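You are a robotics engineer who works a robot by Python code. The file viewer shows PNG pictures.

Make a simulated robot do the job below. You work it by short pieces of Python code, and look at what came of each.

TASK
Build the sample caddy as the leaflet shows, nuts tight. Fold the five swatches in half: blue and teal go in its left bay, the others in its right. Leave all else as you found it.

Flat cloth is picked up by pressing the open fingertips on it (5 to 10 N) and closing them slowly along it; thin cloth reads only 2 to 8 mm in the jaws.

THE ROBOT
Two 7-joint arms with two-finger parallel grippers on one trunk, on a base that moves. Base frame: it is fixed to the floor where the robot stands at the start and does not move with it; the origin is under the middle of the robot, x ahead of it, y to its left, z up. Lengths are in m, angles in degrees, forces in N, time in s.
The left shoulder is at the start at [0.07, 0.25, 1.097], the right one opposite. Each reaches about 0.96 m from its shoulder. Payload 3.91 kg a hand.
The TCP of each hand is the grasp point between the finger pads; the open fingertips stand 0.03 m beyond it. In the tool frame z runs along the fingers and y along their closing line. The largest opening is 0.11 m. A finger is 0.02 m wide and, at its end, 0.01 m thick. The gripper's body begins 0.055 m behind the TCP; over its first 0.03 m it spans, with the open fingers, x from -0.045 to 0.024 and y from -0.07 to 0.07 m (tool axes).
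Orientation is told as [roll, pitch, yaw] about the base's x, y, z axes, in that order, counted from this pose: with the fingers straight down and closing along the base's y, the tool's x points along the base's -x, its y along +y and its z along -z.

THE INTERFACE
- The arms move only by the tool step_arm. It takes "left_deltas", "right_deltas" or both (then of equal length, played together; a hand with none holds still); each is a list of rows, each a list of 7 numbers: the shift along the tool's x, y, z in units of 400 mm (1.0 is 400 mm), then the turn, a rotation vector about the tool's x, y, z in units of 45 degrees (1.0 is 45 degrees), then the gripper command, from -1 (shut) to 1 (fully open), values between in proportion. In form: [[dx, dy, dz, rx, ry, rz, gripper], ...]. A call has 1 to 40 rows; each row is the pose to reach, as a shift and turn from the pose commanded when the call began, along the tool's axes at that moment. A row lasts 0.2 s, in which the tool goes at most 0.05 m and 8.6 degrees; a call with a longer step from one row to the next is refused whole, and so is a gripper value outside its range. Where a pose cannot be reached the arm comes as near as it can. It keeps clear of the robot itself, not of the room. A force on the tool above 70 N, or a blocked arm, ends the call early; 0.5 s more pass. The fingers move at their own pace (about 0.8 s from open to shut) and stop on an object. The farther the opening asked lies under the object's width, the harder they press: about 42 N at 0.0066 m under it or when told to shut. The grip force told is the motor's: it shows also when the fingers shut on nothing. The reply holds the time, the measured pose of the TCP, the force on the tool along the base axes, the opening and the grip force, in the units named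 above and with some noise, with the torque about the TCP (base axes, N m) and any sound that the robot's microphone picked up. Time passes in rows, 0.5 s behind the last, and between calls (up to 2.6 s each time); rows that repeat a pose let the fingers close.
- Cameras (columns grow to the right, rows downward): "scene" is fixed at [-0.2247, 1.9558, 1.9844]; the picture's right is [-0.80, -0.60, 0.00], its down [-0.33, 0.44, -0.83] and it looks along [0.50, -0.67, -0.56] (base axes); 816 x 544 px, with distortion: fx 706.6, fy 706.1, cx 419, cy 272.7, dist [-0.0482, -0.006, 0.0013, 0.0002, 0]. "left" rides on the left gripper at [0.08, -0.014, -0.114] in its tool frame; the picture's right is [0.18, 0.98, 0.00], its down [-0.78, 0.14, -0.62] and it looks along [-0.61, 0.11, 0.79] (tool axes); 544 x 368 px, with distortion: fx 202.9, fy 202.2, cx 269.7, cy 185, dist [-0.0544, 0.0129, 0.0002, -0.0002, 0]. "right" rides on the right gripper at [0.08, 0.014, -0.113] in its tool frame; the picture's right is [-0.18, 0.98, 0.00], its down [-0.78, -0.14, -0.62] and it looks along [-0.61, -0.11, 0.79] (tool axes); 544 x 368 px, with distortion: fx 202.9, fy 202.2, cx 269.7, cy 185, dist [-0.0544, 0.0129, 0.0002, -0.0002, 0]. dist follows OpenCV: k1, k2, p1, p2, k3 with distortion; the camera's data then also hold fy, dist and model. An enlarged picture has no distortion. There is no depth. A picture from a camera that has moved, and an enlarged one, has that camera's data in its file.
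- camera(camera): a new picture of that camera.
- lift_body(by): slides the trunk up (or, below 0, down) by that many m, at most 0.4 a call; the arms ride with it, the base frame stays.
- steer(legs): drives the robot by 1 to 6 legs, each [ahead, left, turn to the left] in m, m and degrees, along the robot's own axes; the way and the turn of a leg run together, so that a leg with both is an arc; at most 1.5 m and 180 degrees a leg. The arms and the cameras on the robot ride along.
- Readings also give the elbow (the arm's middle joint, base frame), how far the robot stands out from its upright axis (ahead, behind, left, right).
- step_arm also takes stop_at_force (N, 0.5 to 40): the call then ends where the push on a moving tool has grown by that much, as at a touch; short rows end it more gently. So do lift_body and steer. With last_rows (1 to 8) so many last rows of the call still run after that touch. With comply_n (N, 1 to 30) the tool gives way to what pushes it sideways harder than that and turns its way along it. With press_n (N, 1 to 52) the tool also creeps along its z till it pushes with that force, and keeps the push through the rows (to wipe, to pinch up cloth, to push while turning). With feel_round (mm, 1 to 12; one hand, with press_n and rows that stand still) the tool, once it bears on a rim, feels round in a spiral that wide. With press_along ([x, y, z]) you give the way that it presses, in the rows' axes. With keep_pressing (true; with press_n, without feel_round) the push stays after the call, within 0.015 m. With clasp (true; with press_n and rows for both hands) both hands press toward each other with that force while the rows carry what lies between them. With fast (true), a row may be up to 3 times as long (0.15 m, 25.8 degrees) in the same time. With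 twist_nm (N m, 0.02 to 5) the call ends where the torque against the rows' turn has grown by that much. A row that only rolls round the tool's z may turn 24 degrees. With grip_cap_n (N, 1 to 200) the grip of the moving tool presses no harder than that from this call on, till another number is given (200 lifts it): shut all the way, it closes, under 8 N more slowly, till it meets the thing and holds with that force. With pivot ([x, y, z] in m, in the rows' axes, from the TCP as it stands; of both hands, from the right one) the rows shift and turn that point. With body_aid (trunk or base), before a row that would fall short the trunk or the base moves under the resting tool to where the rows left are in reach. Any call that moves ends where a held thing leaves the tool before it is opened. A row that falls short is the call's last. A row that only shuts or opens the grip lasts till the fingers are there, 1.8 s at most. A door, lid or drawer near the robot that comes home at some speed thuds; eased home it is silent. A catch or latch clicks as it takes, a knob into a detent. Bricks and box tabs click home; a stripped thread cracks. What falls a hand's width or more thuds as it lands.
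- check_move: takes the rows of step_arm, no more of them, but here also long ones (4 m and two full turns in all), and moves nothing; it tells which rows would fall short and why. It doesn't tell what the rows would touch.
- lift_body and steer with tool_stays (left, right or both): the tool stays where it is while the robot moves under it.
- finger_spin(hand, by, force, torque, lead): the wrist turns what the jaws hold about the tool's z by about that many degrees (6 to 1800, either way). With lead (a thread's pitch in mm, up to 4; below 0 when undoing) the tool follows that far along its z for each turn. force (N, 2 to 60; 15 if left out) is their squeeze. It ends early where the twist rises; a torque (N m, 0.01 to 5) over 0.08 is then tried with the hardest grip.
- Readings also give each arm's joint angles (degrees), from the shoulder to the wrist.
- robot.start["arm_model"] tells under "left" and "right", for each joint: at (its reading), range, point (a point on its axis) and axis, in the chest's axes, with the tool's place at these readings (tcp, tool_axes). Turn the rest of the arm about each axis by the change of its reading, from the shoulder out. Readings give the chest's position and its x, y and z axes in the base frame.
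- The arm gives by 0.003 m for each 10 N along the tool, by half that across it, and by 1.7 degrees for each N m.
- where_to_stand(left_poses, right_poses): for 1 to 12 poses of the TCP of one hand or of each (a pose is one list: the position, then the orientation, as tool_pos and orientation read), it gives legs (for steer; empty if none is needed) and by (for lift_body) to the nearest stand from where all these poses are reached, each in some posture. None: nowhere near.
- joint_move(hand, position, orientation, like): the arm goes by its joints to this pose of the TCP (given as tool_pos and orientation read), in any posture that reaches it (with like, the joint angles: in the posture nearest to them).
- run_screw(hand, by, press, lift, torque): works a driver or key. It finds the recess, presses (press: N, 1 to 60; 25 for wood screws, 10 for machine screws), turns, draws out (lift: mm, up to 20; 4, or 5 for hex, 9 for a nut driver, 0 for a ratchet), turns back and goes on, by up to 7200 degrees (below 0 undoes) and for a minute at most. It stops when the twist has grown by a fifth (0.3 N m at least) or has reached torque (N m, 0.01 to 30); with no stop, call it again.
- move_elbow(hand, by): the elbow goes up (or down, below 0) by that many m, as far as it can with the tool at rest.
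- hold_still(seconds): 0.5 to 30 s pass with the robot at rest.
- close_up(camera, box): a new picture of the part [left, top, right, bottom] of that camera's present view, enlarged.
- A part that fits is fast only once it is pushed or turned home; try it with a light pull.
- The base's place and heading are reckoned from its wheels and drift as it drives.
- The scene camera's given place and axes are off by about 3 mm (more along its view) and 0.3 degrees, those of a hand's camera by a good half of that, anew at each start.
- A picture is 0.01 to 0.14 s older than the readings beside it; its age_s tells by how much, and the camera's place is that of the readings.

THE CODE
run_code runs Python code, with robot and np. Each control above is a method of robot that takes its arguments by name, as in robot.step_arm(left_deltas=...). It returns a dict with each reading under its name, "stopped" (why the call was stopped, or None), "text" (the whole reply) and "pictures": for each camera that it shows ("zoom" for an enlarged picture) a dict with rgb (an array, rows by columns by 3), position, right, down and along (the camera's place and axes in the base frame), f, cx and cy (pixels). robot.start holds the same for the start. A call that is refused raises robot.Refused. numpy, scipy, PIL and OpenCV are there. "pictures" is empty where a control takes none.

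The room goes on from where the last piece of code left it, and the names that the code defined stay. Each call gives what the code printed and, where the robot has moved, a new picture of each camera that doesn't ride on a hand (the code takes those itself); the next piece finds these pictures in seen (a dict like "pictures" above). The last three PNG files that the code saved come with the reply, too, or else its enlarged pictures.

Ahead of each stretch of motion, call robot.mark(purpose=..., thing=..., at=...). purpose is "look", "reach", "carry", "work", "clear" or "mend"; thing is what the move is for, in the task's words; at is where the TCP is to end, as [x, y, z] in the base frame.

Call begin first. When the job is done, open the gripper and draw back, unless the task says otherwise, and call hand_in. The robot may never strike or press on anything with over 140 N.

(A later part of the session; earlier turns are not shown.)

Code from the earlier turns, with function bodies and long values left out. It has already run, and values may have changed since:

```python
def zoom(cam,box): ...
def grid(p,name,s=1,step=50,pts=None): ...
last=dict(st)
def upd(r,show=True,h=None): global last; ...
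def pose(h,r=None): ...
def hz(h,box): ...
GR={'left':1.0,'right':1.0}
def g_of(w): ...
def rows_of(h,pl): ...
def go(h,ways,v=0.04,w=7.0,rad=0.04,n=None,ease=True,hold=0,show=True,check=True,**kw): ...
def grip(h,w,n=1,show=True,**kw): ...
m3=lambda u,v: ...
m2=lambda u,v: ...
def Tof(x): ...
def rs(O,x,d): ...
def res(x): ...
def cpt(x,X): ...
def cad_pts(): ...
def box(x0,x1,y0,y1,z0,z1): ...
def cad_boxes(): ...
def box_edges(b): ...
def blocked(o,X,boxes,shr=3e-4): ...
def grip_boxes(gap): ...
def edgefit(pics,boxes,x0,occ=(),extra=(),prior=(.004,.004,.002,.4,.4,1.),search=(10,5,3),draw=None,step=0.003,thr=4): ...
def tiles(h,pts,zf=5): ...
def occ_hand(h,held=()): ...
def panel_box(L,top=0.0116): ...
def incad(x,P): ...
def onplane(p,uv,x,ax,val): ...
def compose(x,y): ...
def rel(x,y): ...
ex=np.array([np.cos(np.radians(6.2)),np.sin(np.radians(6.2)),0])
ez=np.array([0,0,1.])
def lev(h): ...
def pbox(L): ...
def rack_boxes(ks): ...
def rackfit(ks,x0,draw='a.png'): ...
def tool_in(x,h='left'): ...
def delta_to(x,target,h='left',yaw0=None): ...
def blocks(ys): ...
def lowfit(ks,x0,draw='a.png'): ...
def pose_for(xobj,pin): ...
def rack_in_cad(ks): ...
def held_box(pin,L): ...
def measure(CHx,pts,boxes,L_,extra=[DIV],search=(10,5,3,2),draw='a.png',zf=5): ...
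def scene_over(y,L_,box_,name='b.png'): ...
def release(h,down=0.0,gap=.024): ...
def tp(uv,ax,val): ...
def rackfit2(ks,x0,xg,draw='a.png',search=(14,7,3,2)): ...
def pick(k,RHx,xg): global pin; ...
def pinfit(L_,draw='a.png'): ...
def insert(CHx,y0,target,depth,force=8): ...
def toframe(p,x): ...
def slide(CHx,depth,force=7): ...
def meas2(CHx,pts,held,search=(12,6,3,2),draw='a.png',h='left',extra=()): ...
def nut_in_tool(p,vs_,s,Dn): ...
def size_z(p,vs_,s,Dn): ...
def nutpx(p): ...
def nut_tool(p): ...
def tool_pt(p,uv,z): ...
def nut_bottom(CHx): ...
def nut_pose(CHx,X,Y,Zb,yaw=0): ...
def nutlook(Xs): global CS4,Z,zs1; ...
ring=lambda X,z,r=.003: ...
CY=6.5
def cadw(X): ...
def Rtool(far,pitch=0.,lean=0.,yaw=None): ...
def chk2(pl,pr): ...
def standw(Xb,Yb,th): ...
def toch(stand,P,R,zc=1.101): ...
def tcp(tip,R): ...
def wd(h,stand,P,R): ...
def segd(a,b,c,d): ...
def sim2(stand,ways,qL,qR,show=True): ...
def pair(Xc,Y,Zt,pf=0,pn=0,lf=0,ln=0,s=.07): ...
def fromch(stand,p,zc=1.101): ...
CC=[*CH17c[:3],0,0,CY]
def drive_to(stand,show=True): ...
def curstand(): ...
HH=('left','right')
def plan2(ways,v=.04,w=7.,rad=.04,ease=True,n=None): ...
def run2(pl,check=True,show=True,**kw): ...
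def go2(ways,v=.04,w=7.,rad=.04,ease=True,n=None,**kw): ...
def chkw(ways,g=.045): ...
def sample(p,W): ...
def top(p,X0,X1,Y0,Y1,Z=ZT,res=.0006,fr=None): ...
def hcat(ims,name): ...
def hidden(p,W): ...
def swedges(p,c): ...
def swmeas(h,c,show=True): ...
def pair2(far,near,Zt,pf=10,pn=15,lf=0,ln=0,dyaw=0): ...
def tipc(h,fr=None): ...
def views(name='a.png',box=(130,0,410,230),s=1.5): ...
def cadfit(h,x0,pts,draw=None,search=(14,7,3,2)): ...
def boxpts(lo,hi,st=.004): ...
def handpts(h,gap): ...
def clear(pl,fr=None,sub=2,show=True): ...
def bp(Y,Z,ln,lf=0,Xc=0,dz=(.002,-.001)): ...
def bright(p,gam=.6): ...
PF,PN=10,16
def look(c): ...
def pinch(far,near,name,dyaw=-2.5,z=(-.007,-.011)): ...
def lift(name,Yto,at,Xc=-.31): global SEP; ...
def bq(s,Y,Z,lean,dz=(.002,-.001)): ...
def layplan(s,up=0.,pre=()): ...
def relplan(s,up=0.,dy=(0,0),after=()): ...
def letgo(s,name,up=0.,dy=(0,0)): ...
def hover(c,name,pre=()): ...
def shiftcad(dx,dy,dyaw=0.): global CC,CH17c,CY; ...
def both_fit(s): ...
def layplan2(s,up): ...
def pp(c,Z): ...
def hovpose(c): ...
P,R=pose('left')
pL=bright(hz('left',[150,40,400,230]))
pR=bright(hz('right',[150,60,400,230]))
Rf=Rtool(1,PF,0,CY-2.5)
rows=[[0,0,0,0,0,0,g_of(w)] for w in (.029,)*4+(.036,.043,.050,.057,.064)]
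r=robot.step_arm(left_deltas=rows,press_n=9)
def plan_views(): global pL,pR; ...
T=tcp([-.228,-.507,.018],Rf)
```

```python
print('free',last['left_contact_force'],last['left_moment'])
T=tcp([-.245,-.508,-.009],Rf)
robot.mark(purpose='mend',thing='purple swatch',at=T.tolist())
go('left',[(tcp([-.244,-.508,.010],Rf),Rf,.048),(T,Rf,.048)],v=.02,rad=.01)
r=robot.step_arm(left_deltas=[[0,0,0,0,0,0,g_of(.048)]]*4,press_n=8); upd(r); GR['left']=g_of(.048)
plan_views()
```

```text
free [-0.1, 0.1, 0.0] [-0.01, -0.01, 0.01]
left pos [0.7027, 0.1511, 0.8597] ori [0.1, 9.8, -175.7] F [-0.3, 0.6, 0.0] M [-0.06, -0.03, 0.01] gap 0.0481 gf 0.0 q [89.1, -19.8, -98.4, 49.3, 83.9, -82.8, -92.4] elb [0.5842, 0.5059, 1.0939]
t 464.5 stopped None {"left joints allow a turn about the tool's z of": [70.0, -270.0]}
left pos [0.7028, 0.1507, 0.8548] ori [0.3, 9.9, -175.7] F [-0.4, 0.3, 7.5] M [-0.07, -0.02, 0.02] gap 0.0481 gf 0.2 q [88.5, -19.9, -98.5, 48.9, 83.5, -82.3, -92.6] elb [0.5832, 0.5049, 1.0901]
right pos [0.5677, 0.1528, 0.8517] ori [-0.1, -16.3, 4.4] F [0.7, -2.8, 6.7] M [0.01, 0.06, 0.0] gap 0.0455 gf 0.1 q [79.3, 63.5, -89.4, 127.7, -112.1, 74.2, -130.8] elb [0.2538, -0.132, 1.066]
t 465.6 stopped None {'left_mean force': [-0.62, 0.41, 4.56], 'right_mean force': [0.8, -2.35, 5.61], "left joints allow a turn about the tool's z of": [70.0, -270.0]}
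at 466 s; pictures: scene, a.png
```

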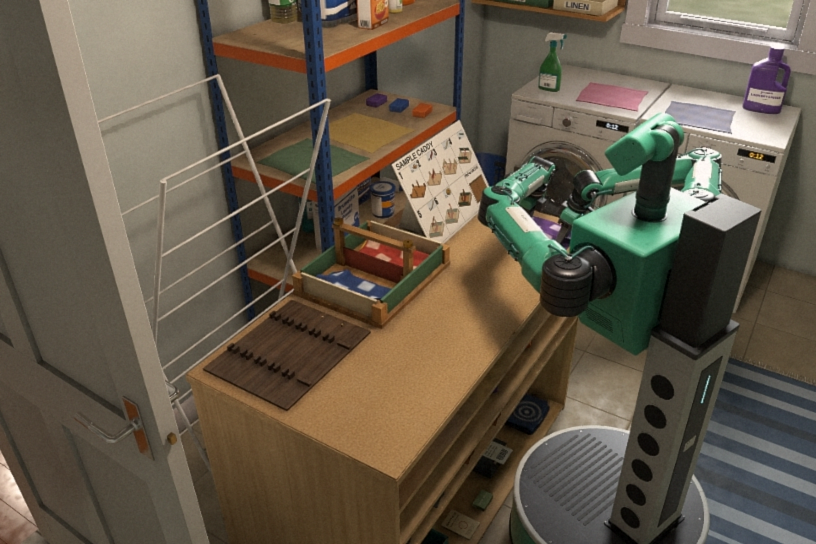

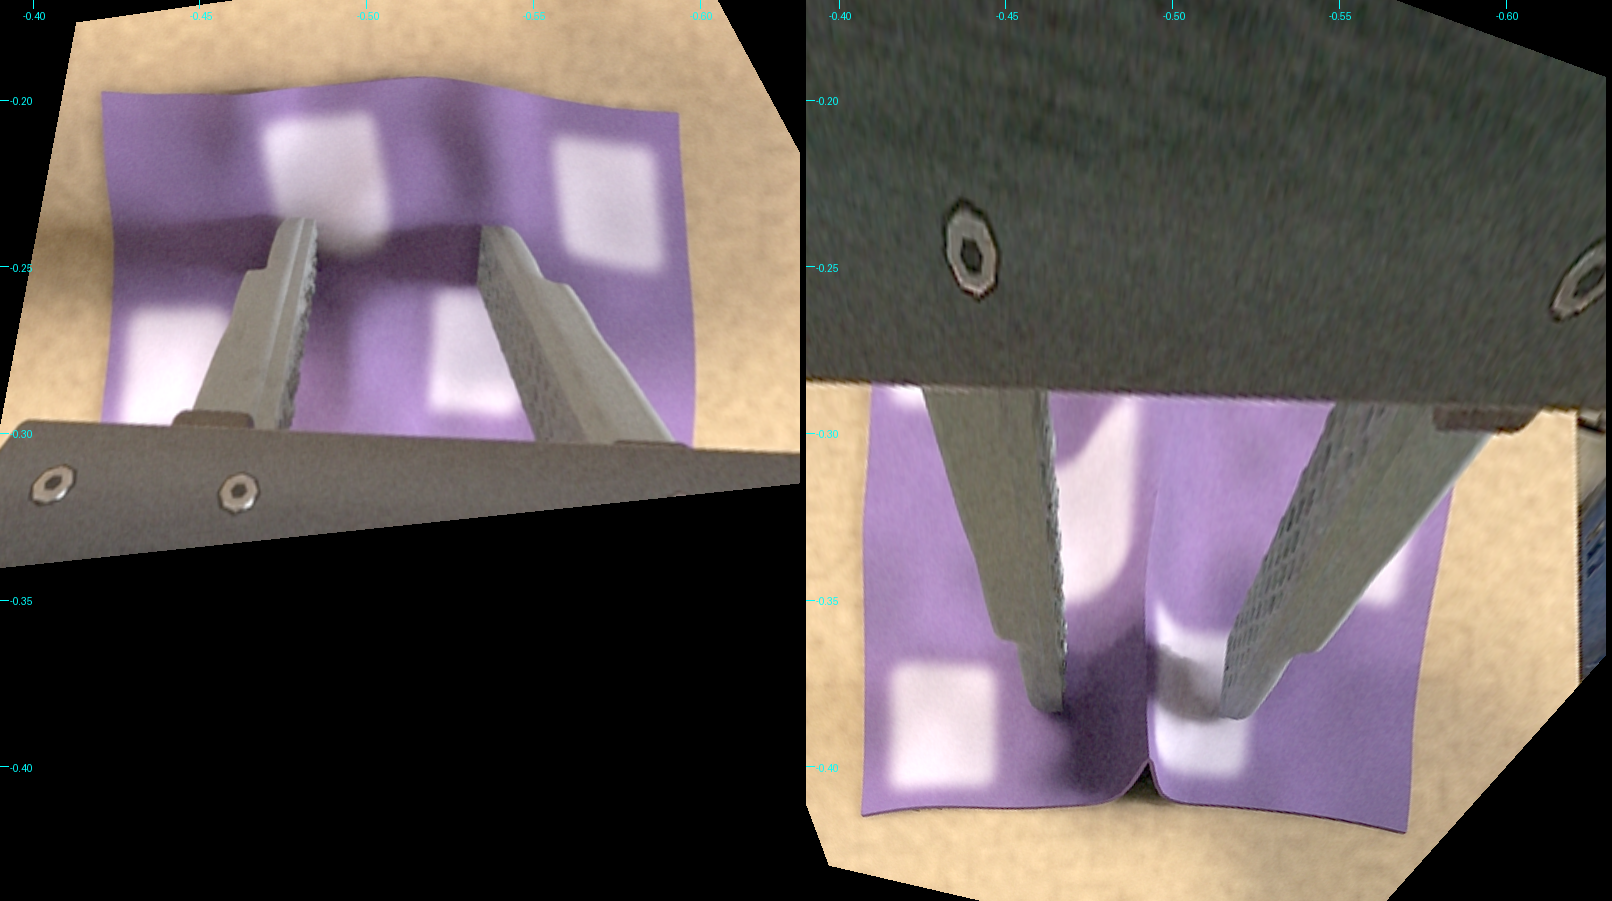

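```python
robot.mark(purpose='work',thing='purple swatch',at=pose('left')[0].tolist())
rows=[[0,0,0,0,0,0,g_of(w)] for w in (.041,.036,.031,.026,.021,.016,.011,.006,0)]
r=robot.step_arm(left_deltas=rows,right_deltas=rows,press_n=7); upd(r); GR['left']=GR['right']=-1
print(tipc('left'),tipc('right'))
plan_views(); views('b.png')
```

```text
left pos [0.7029, 0.1509, 0.855] ori [0.5, 9.8, -175.8] F [-1.2, -0.4, 1.4] M [-0.05, -0.06, 0.01] gap 0.0061 gf 0.3 q [88.5, -19.6, -98.2, 49.5, 83.3, -82.3, -92.5] elb [0.584, 0.507, 1.0901]
right pos [0.5681, 0.1539, 0.8514] ori [0.0, -16.4, 4.6] F [0.1, 0.2, 1.1] M [0.04, 0.07, 0.01] gap 0.0049 gf 0.2 q [79.3, 63.5, -89.3, 127.8, -112.1, 74.3, -130.8] elb [0.255, -0.131, 1.0661]
t 469.2 stopped stopped in row 8 (left hand): the held thing left the tool; the commanded pose is now the measured one {'left_mean force': [-0.57, -0.45, 6.95], 'right_mean force': [0.34, 1.12, 7.33], "left joints allow a turn about the tool's z of": [70.0, -270.0], "right joints allow a turn about the tool's z of": [310.0, -40.0], 'stopped in row 8 (left hand)': 'the held thing left the tool; the commanded pose is now the measured one'}
[-0.2447 -0.5086 -0.013 ] [-0.3749 -0.4897 -0.0158]
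at 469 s; pictures: scene, a.png, b.png
```

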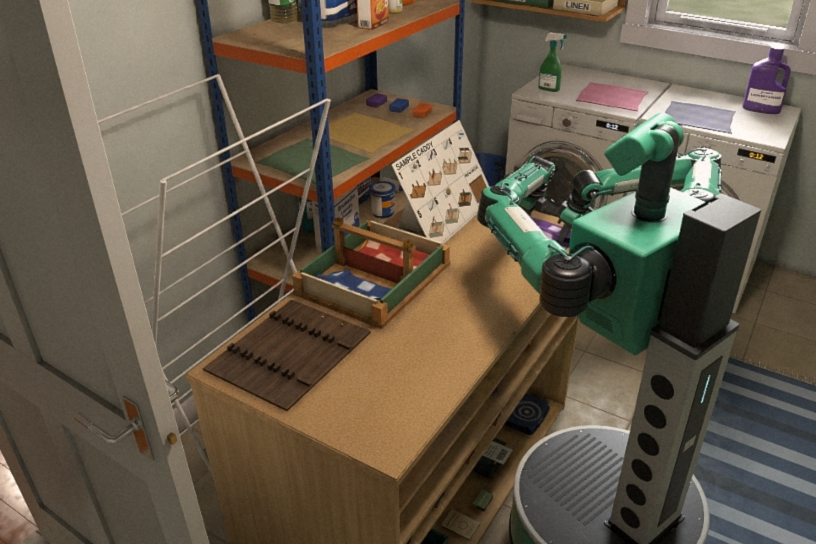

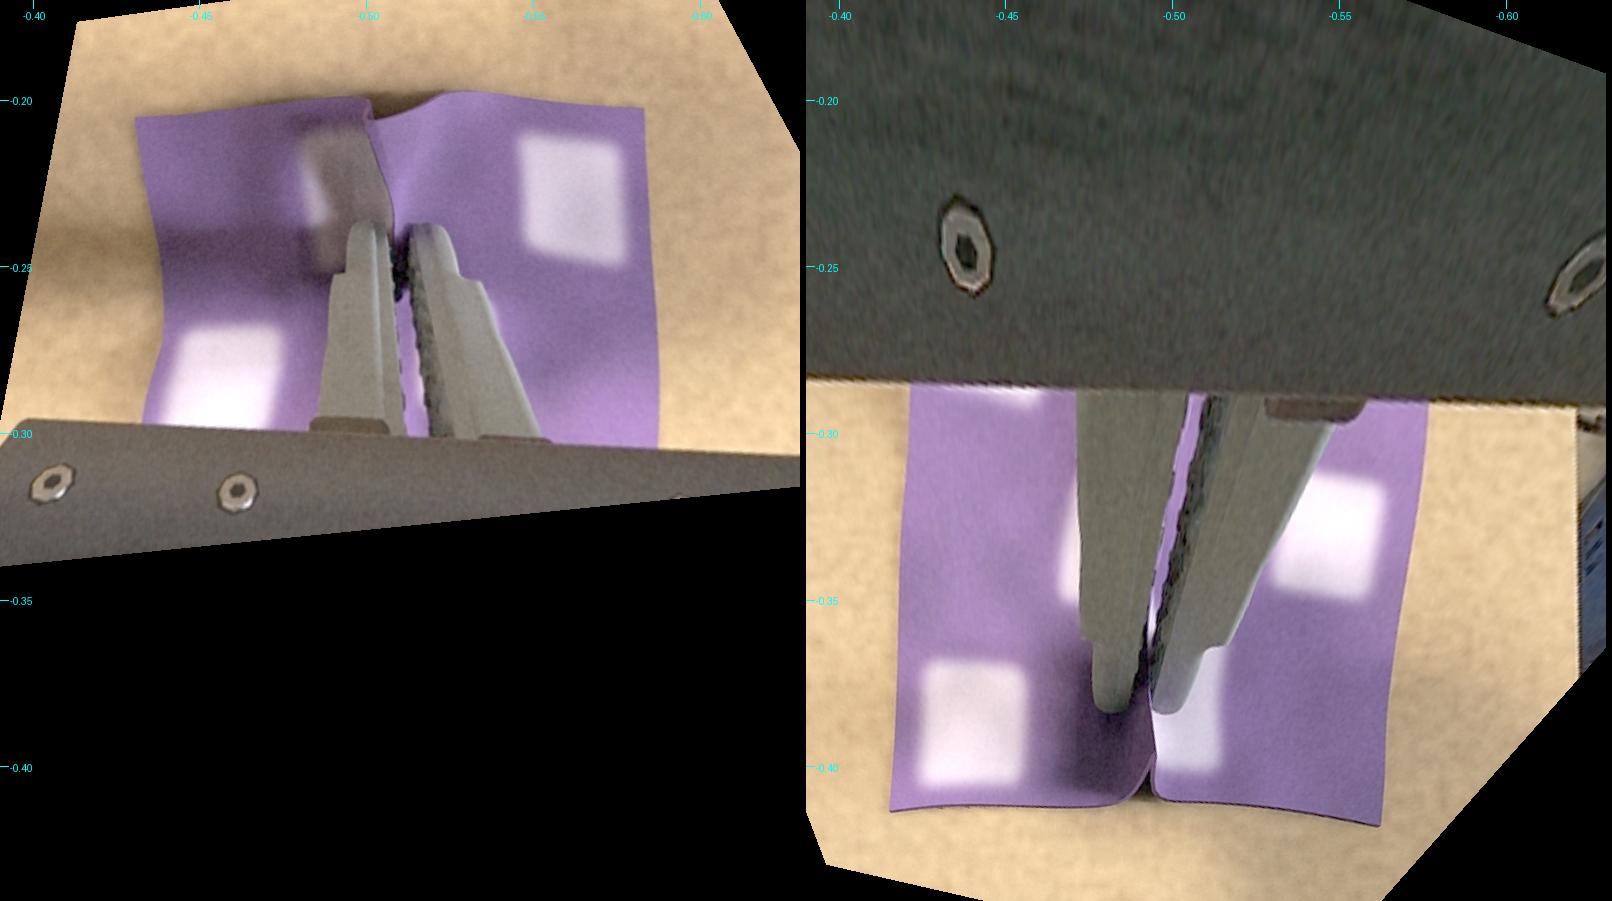

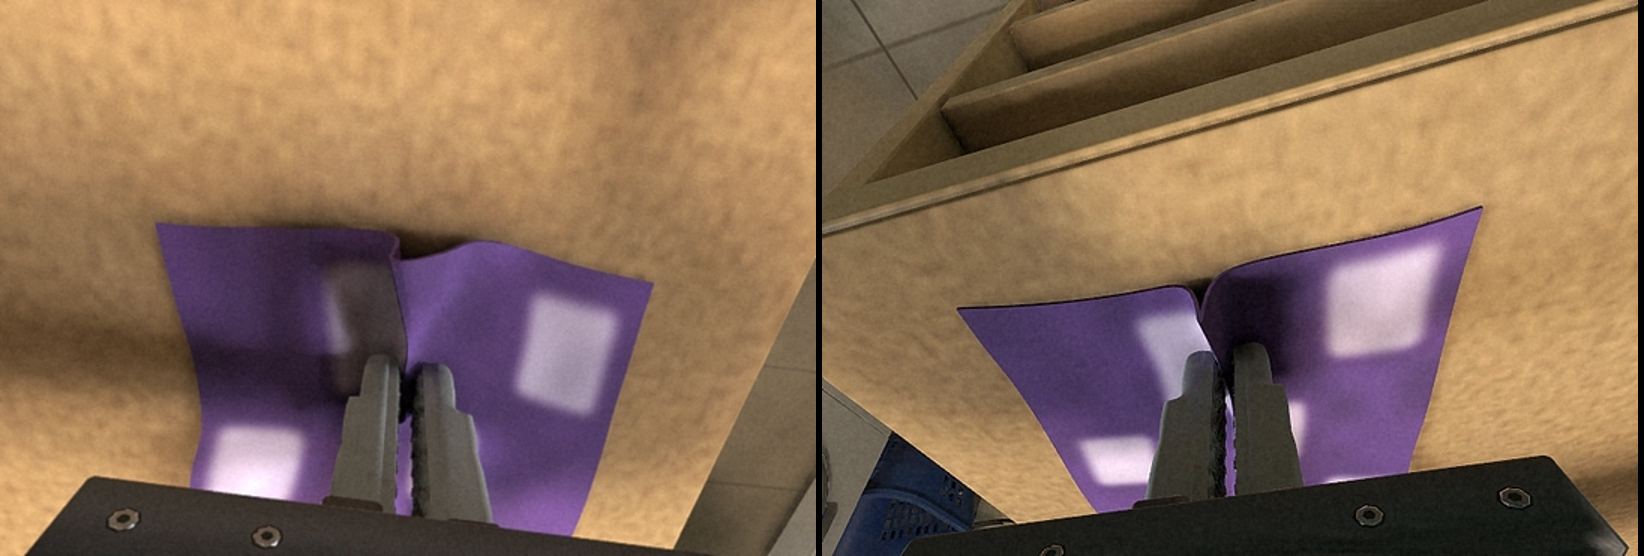

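```python
rows=[[0,0,0,0,0,0,-1]]
r=robot.step_arm(left_deltas=rows,right_deltas=rows); upd(r); GR['left']=GR['right']=-1
print(tipc('left'),tipc('right'))
views('b.png')
```

```text
left pos [0.7026, 0.1512, 0.8551] ori [0.6, 9.7, -175.8] F [-2.0, 0.0, 1.0] M [-0.02, -0.03, 0.0] gap 0.0022 gf 41.3 q [88.5, -19.4, -98.2, 49.7, 83.3, -82.3, -92.5] elb [0.585, 0.508, 1.09]
right pos [0.5681, 0.1536, 0.8516] ori [-0.1, -16.3, 4.6] F [1.3, -0.1, 0.4] M [0.03, 0.03, 0.02] gap 0.0022 gf 42.3 q [79.3, 63.5, -89.3, 127.8, -112.1, 74.3, -130.8] elb [0.2541, -0.132, 1.0661]
t 469.7 stopped None {'left_mean force': [-1.62, 0.05, 1.2], 'right_mean force': [0.96, -0.07, 0.66], "left joints allow a turn about the tool's z of": [70.0, -270.0], "right joints allow a turn about the tool's z of": [310.0, -40.0]}
[-0.245  -0.5083 -0.0129] [-0.3749 -0.4901 -0.0156]
at 470 s; pictures: scene, b.png
```

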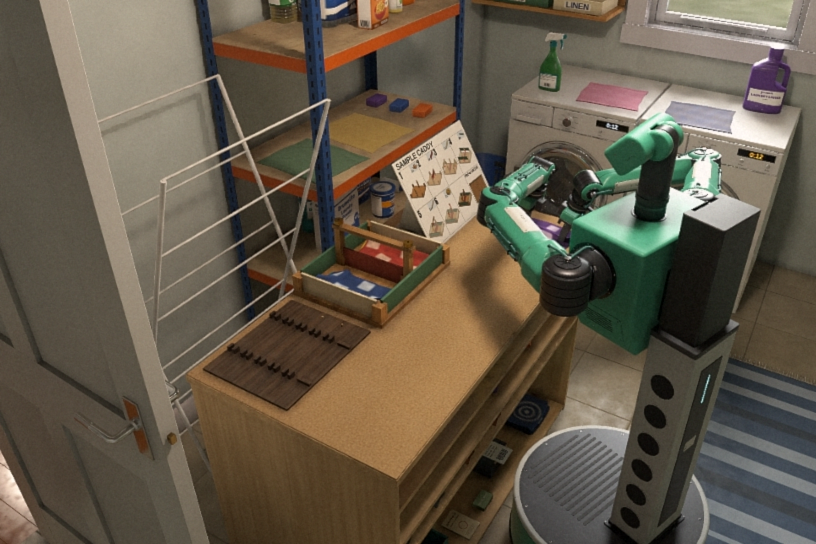

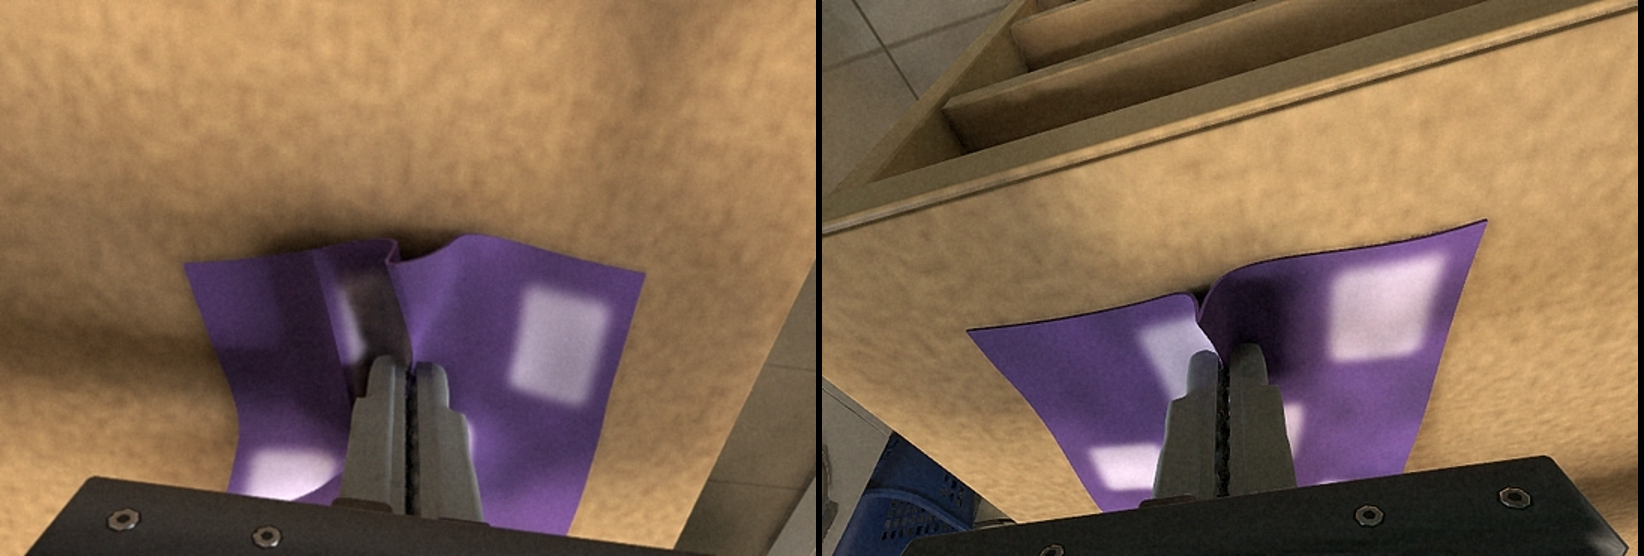

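```python
tl,tr=tipc('left'),tipc('right'); d=(tl-tr)[:2]; d=d/np.linalg.norm(d)*.0015; SEP=.134
A=pair2(tl[:2]-d+[0,.005],tr[:2]+d+[0,.005],(tl[2]+.08,tr[2]+.08),PF,PN,dyaw=-2.5)
A2=pair2((-.31+.066,-.40),(-.31-.066,-.395),(.14,.136),PF,PN)
B=pair2((-.30+SEP/2,-.06),(-.30-SEP/2,-.06),(.170,.166),PF,PN)
robot.mark(purpose='carry',thing='purple swatch',at=cadw([.06,-.11,.055]).tolist())
pl=plan2([(A,None,.022),(A2,None,.035),(B,None,.04)],rad=.05); clear(pl); run2(pl)
views('b.png',(150,20,390,220),1.5)
grid(bright(zoom('scene',[430,190,566,281])),'c.png',1.5)
```

```text
[('l', 'nutN', 100, 17), ('l', 'handle', 103, 17), ('l', 'post13', 114, 17), ('l', 'wall3', 134, 13), ('l', 'post1', 136, 13), ('l', 'post2', 137, 13), ('l', 'post3', 137, 13)]
left pos [0.6622, 0.5975, 1.038] ori [-0.4, 10.2, -173.3] F [-0.5, 0.1, -0.4] M [-0.01, -0.04, -0.02] gap 0.0022 gf 41.1 q [105.7, 47.1, -86.2, 122.6, 96.2, -98.9, -84.9] elb [0.5902, 0.949, 1.1812]
right pos [0.525, 0.5813, 1.034] ori [0.1, -16.1, 6.8] F [0.5, 0.0, 0.1] M [0.01, 0.07, -0.01] gap 0.0022 gf 42.2 q [103.2, -2.9, -80.1, 113.8, -91.2, 94.8, -82.8] elb [0.532, 0.2042, 1.1962]
t 474.4 stopped None {"left joints allow a turn about the tool's z of": [80.0, -260.0], "right joints allow a turn about the tool's z of": [160.0, -80.0]}
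at 475 s; pictures: scene, b.png, c.png
```

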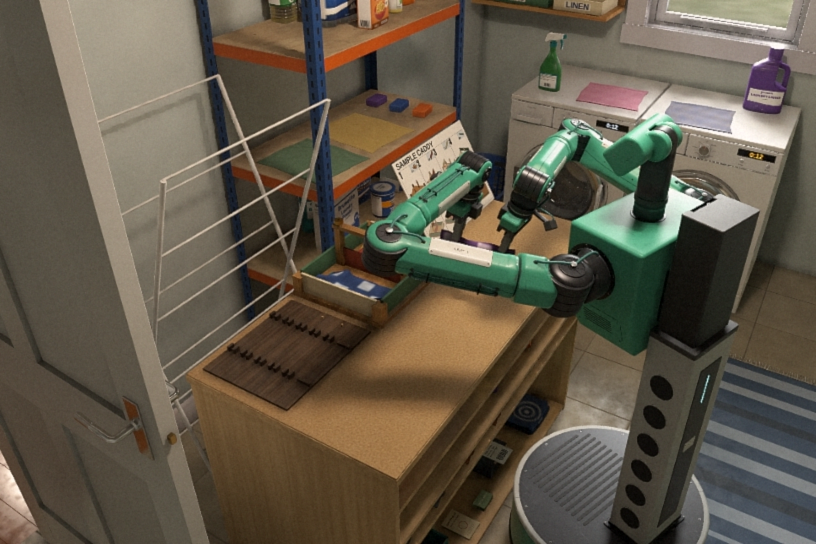

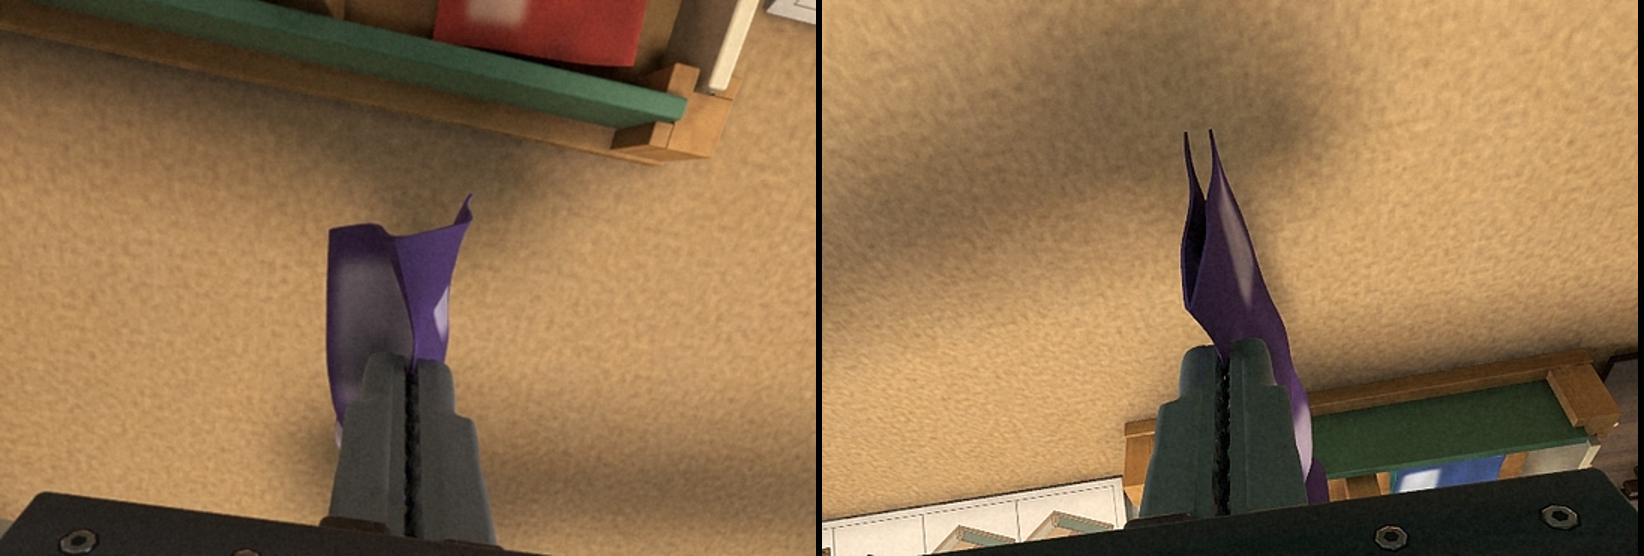

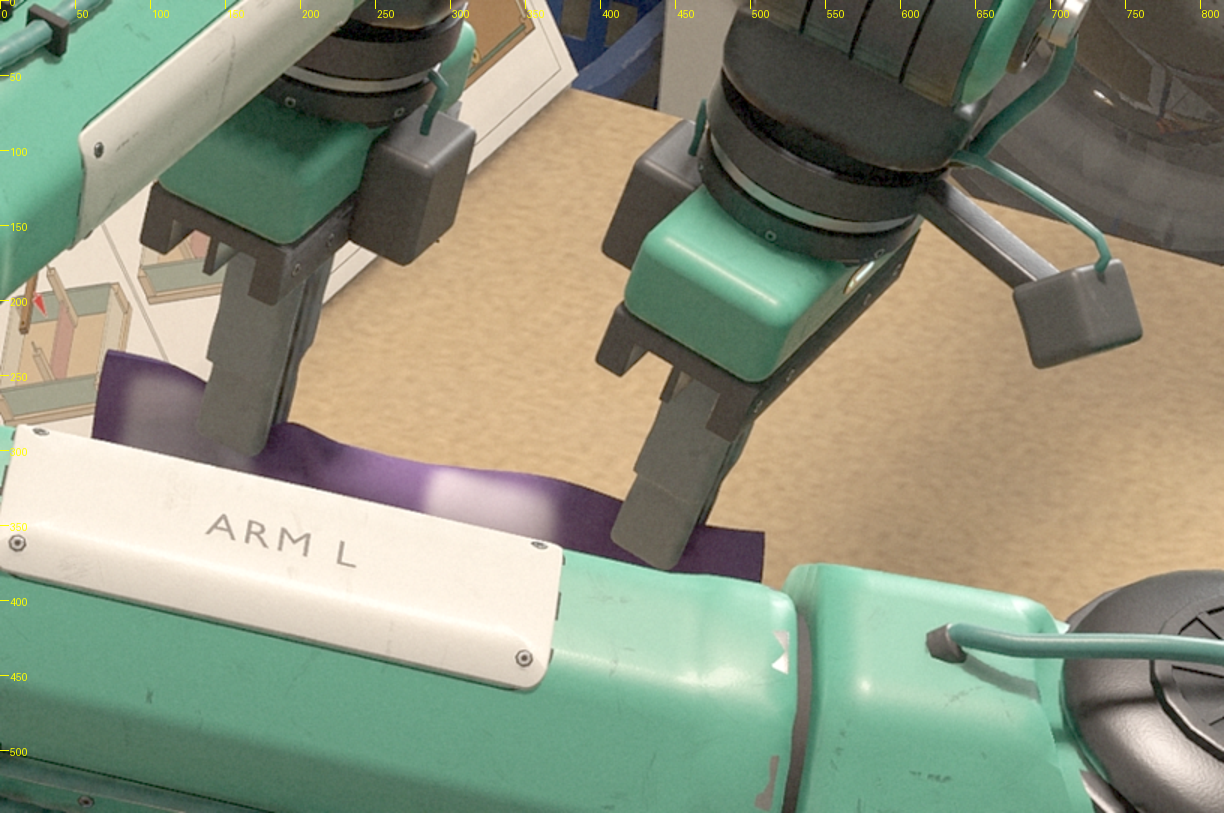

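```python
OFF=np.array([-.002,0.]); SEP=.133
def bz(Y,Z,lf,ln): return pair2((OFF[0]+SEP/2,OFF[1]-Y),(OFF[0]-SEP/2,OFF[1]-Y),(Z+.002,Z-.001),PF,PN,-lf,-ln)
WP=[(bz(.056,.168,6,8),None,.04),(bz(.046,.118,14,14),None,.02),(bz(.034,.088,16,16),None,.014),(bz(.042,.079,15,15),None,.010),(bz(.075,.073,9,11),None,.010),(bz(.101,.052,4,7),None,.010),(bz(.120,.027,0,3),None,.010)]
pl=plan2(WP,rad=.012); print(len(pl[0])); clear(pl)
print(robot.check_move(**{h+'_deltas':rows_of(h,p) for h,p in zip(HH,pl)})['text'])
```

```text
25
[('l', 'handle', 14, 12), ('r', 'handle', 14, 12), ('r', 'nutN', 14, 15), ('r', 'post13', 26, 12), ('r', 'wall1', 27, 24), ('l', 'wall1', 29, 24), ('l', 'leaflet', 31, 24)]
every row is in reach
at 475 s; pictures: scene
```

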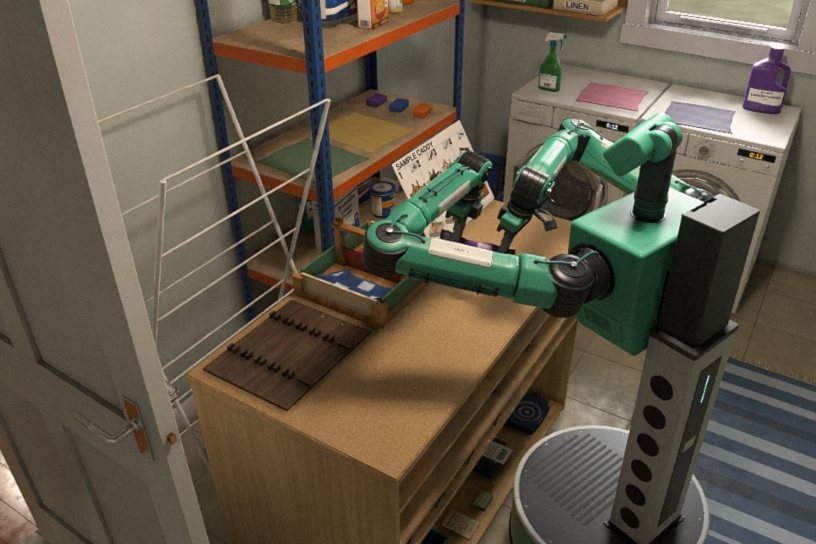

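```python
robot.mark(purpose='carry',thing='purple swatch',at=pl[0][-1][0].tolist())
run2(pl)
print(tipc('left'),tipc('right'))
views('a.png',(120,0,420,240),1.4)
grid(bright(hz('left',[175,75,315,190])),'b.png',2.2)
grid(bright(hz('right',[225,85,365,200])),'c.png',2.2)
```

```text
left pos [0.9641, 0.5713, 0.898] ori [0.1, 10.1, -173.2] F [-0.6, 0.2, -0.2] M [0.01, -0.02, 0.02] gap 0.0022 gf 40.9 q [90.4, 27.7, -91.9, 62.7, 81.9, -82.4, -124.4] elb [0.6499, 0.8211, 1.1059]
right pos [0.8297, 0.5545, 0.8925] ori [3.3, -15.7, 5.7] F [0.4, 0.1, 0.1] M [0.04, 0.04, 0.0] gap 0.0022 gf 41.3 q [88.8, -7.0, -91.4, 63.4, -101.6, 75.3, -127.1] elb [0.5452, 0.2301, 1.096]
t 480.1 stopped None {"left joints allow a turn about the tool's z of": [40.0, -300.0], "right joints allow a turn about the tool's z of": [160.0, -40.0]}
[ 0.0639 -0.1211  0.0301] [-0.0686 -0.1205  0.0253]
at 480 s; pictures: scene, a.png, b.png, c.png
```

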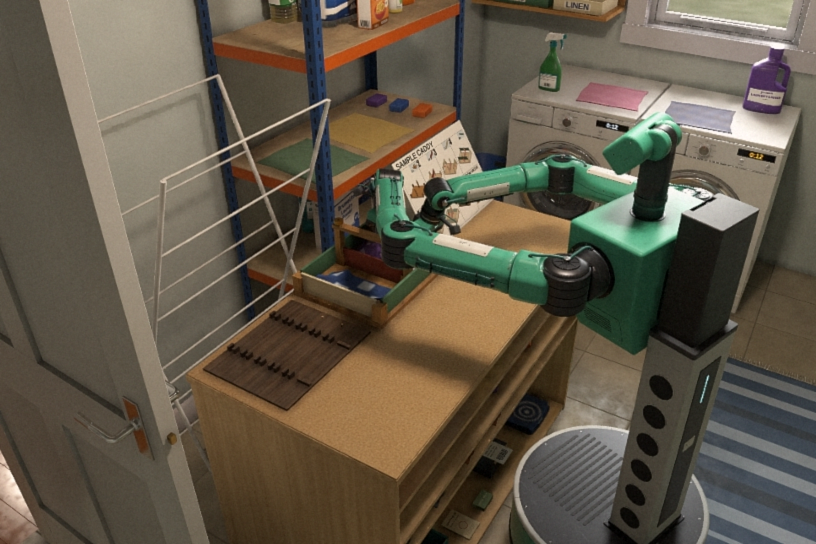

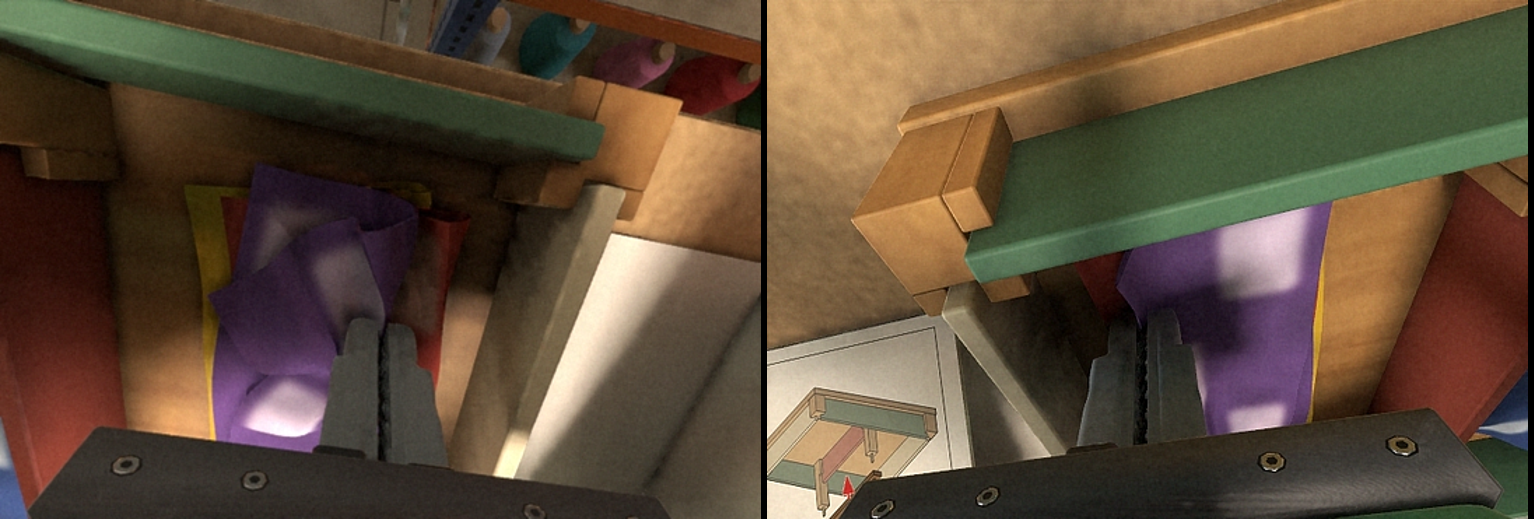

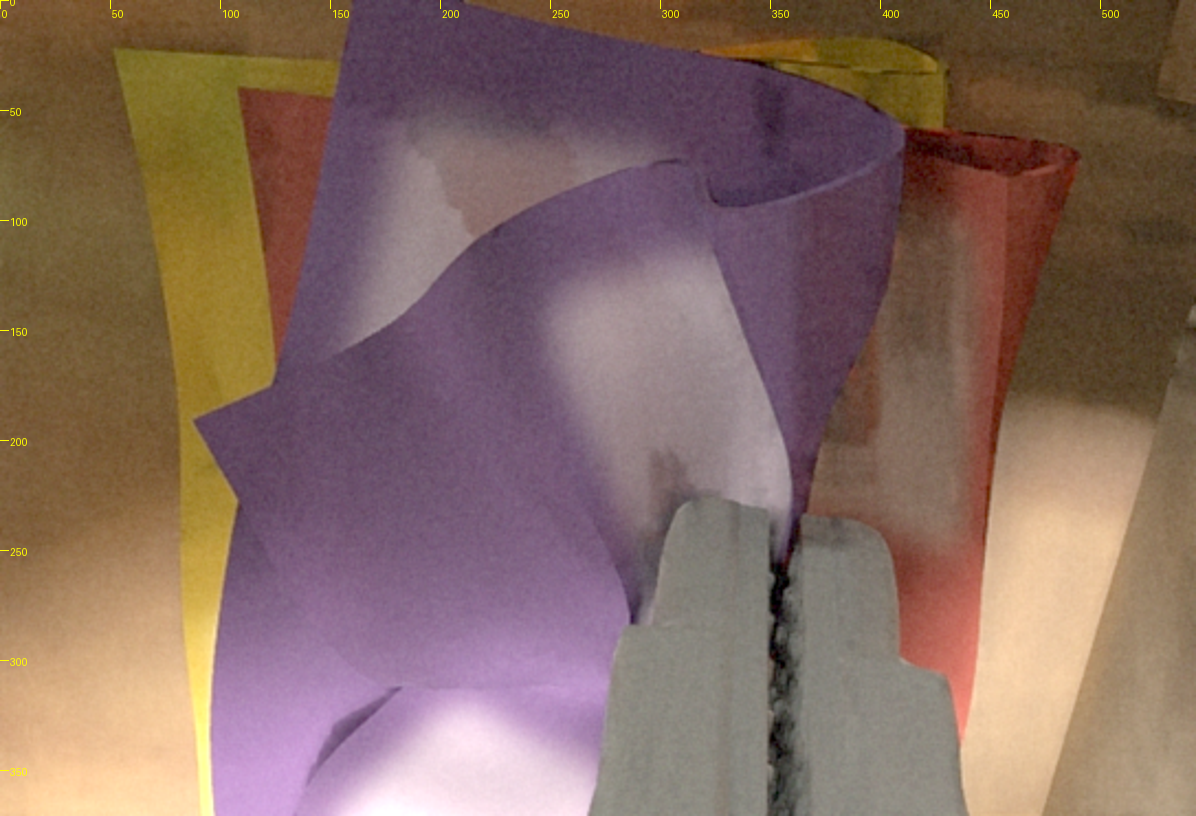

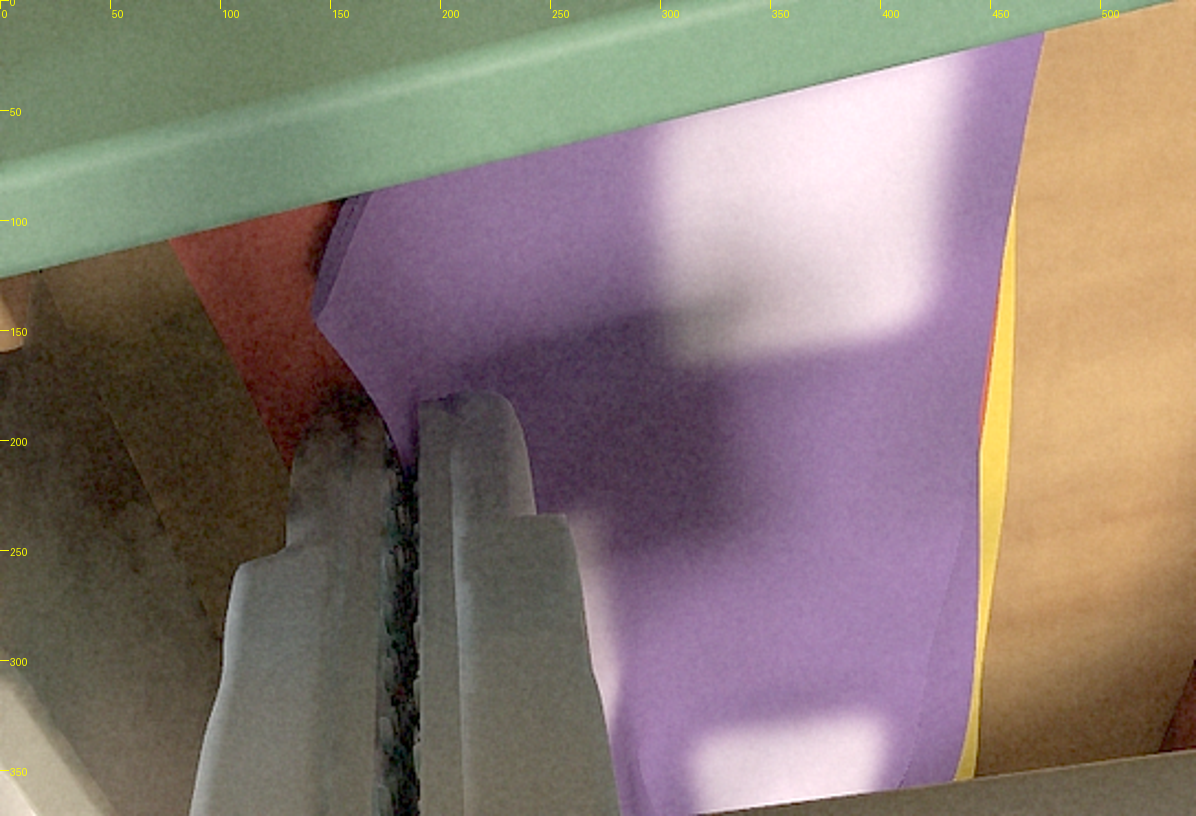

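```python
letgo(-1,'purple',up=.016,dy=(.002,-.002))
grid(bright(zoom('scene',[335,215,445,288])),'c.png',1.7)
```

```text
[('l', 'wall1', 8, 3), ('r', 'wall1', 10, 3), ('l', 'leaflet', 13, 3), ('r', 'post5', 31, 1), ('r', 'post4', 38, 2), ('r', 'wall3', 39, 0), ('r', 'post1', 41, 1)]
left pos [0.9648, 0.5757, 0.9945] ori [0.1, 10.0, -173.3] F [-0.4, 0.0, -0.2] M [0.02, -0.04, 0.01] gap 0.0191 gf 0.1 q [97.6, 27.4, -89.8, 61.3, 85.2, -90.2, -126.6] elb [0.648, 0.819, 1.1511]
right pos [0.8278, 0.564, 0.9921] ori [0.0, -16.2, 6.6] F [0.4, -0.2, 0.0] M [0.03, 0.07, 0.01] gap 0.0202 gf 0.1 q [96.8, -9.4, -86.8, 61.3, -98.4, 84.0, -128.4] elb [0.5432, 0.2471, 1.15]
t 482.2 stopped None {"left joints allow a turn about the tool's z of": [40.0, -300.0], "right joints allow a turn about the tool's z of": [100.0, -40.0]}
at 482 s; pictures: scene, a.png, b.png, c.png
```

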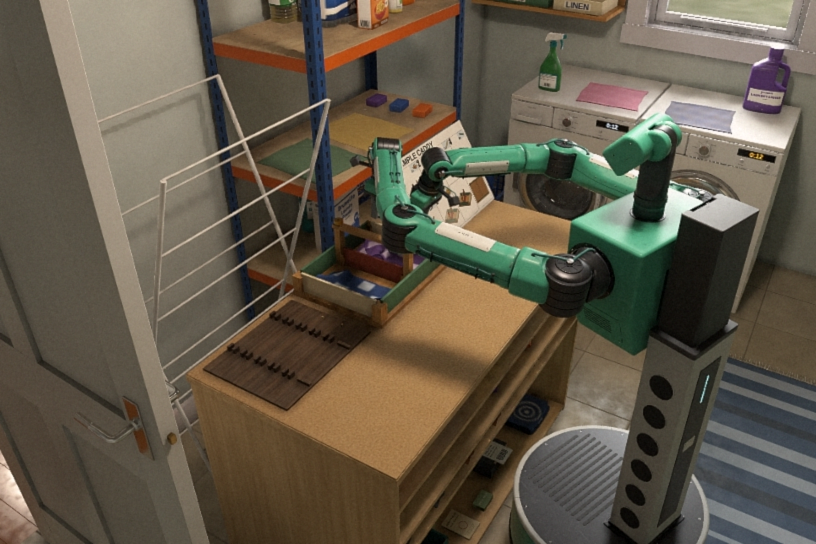

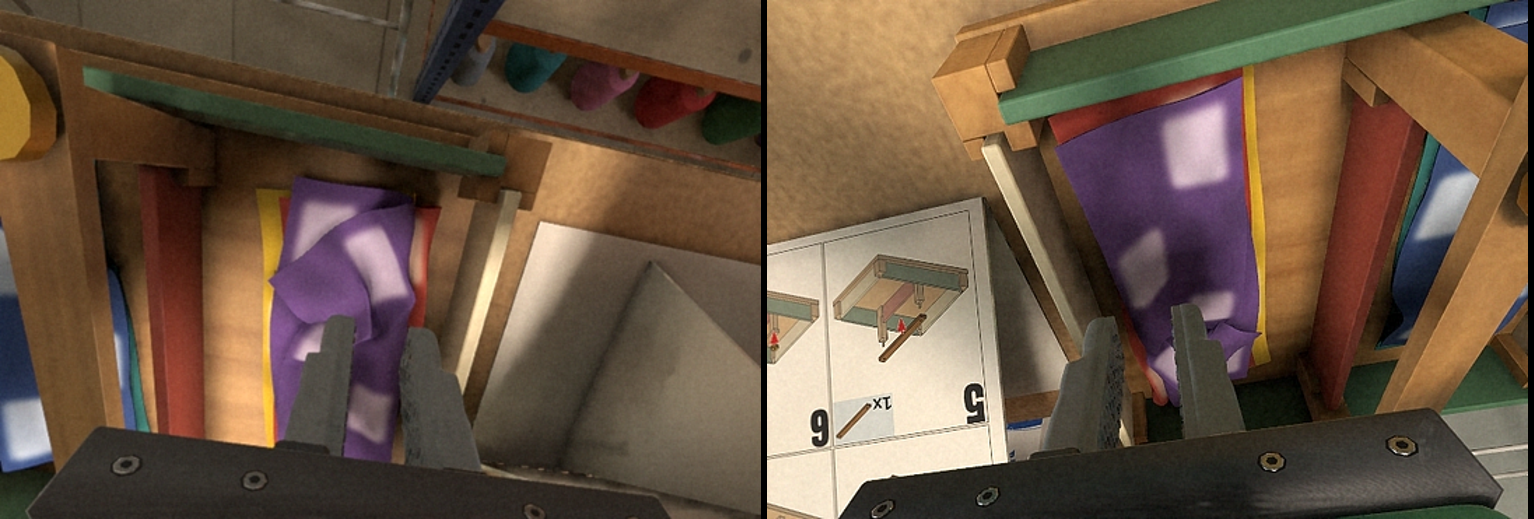

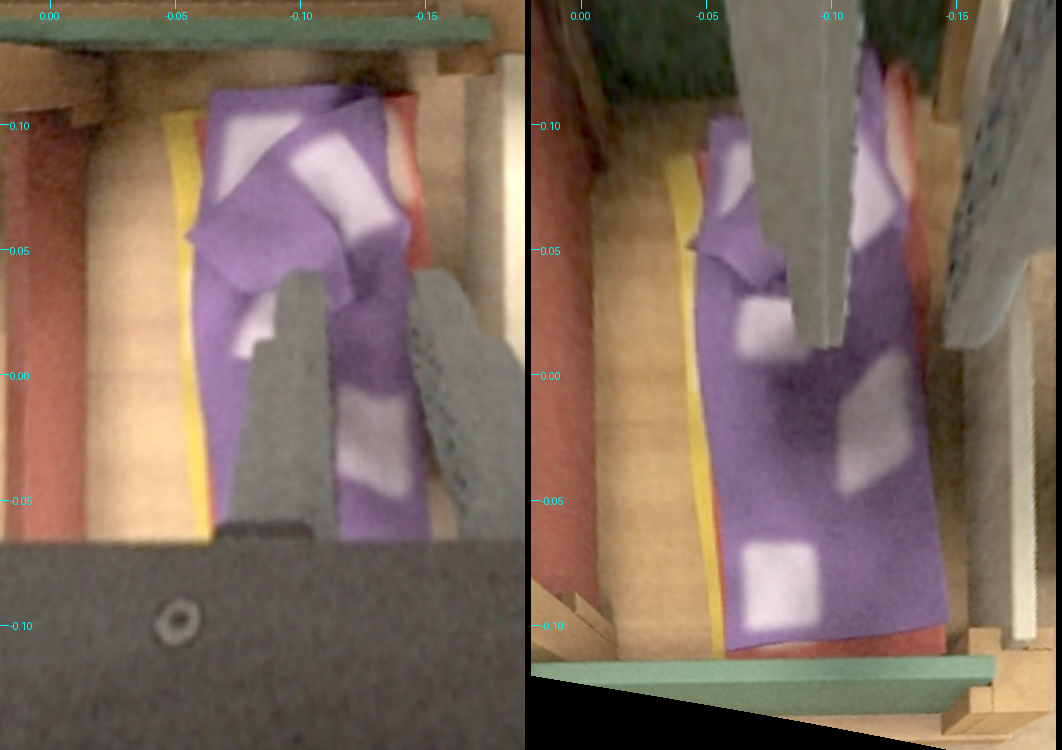

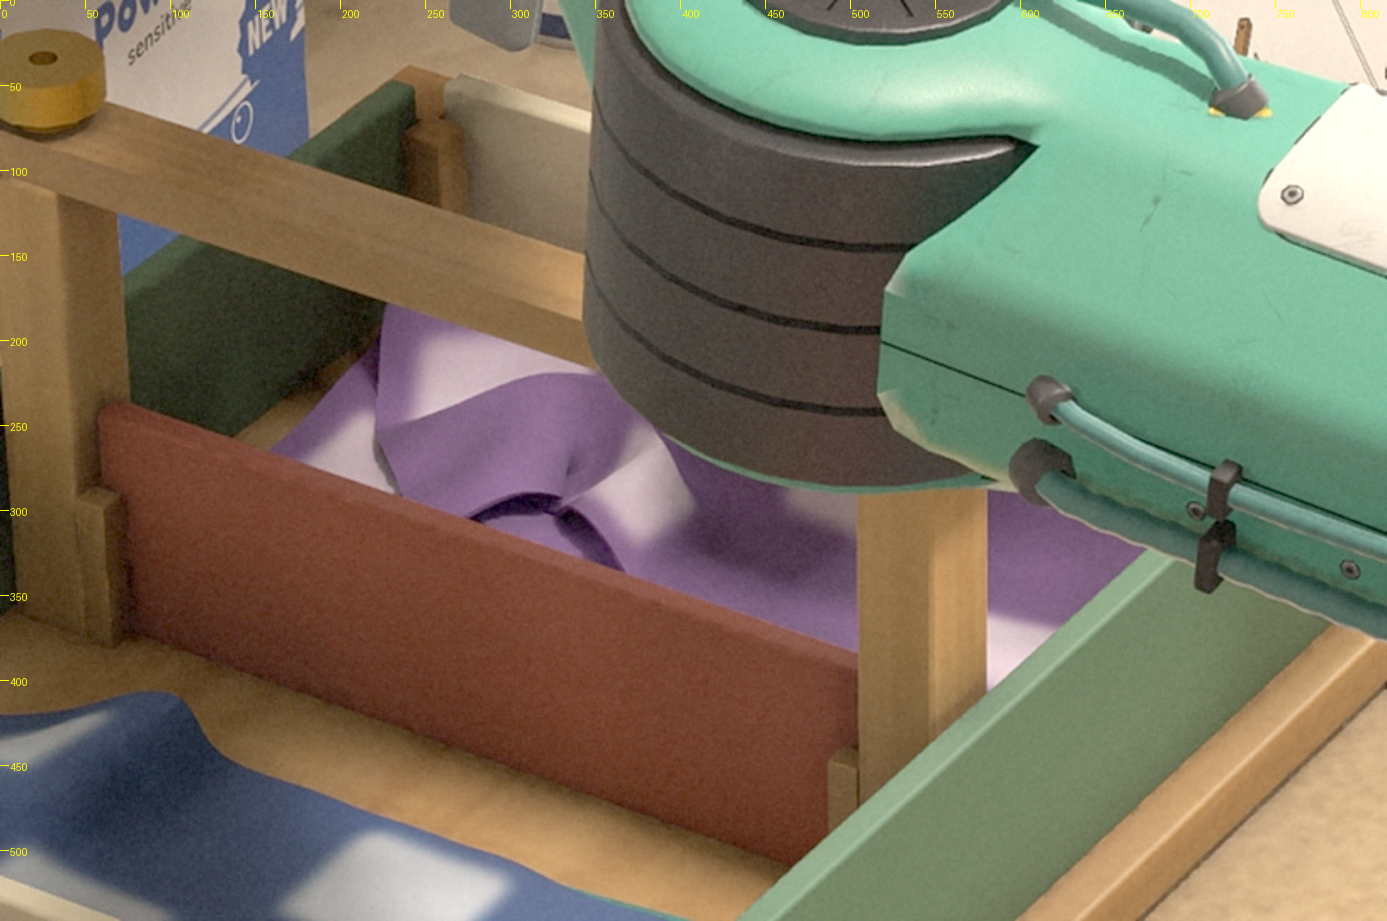

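```python
za=bright(hz('left',[215,72,315,182])); grid(za,'a.png',2.4)
zb=bright(hz('right',[245,120,335,195])); grid(zb,'b.png',2.4)
zs=bright(zoom('scene',[345,222,425,275])); grid(zs,'c.png',1.7)
print(za['position'],zb['position'],incad(CC,za['position']),incad(CC,zb['position']))
```

```text
[1.0214 0.5957 1.1174] [0.7229 0.5658 1.078 ] [ 0.1185 -0.1035  0.279 ] [-0.1815 -0.0984  0.2396]
at 482 s; pictures: a.png, b.png, c.png
```

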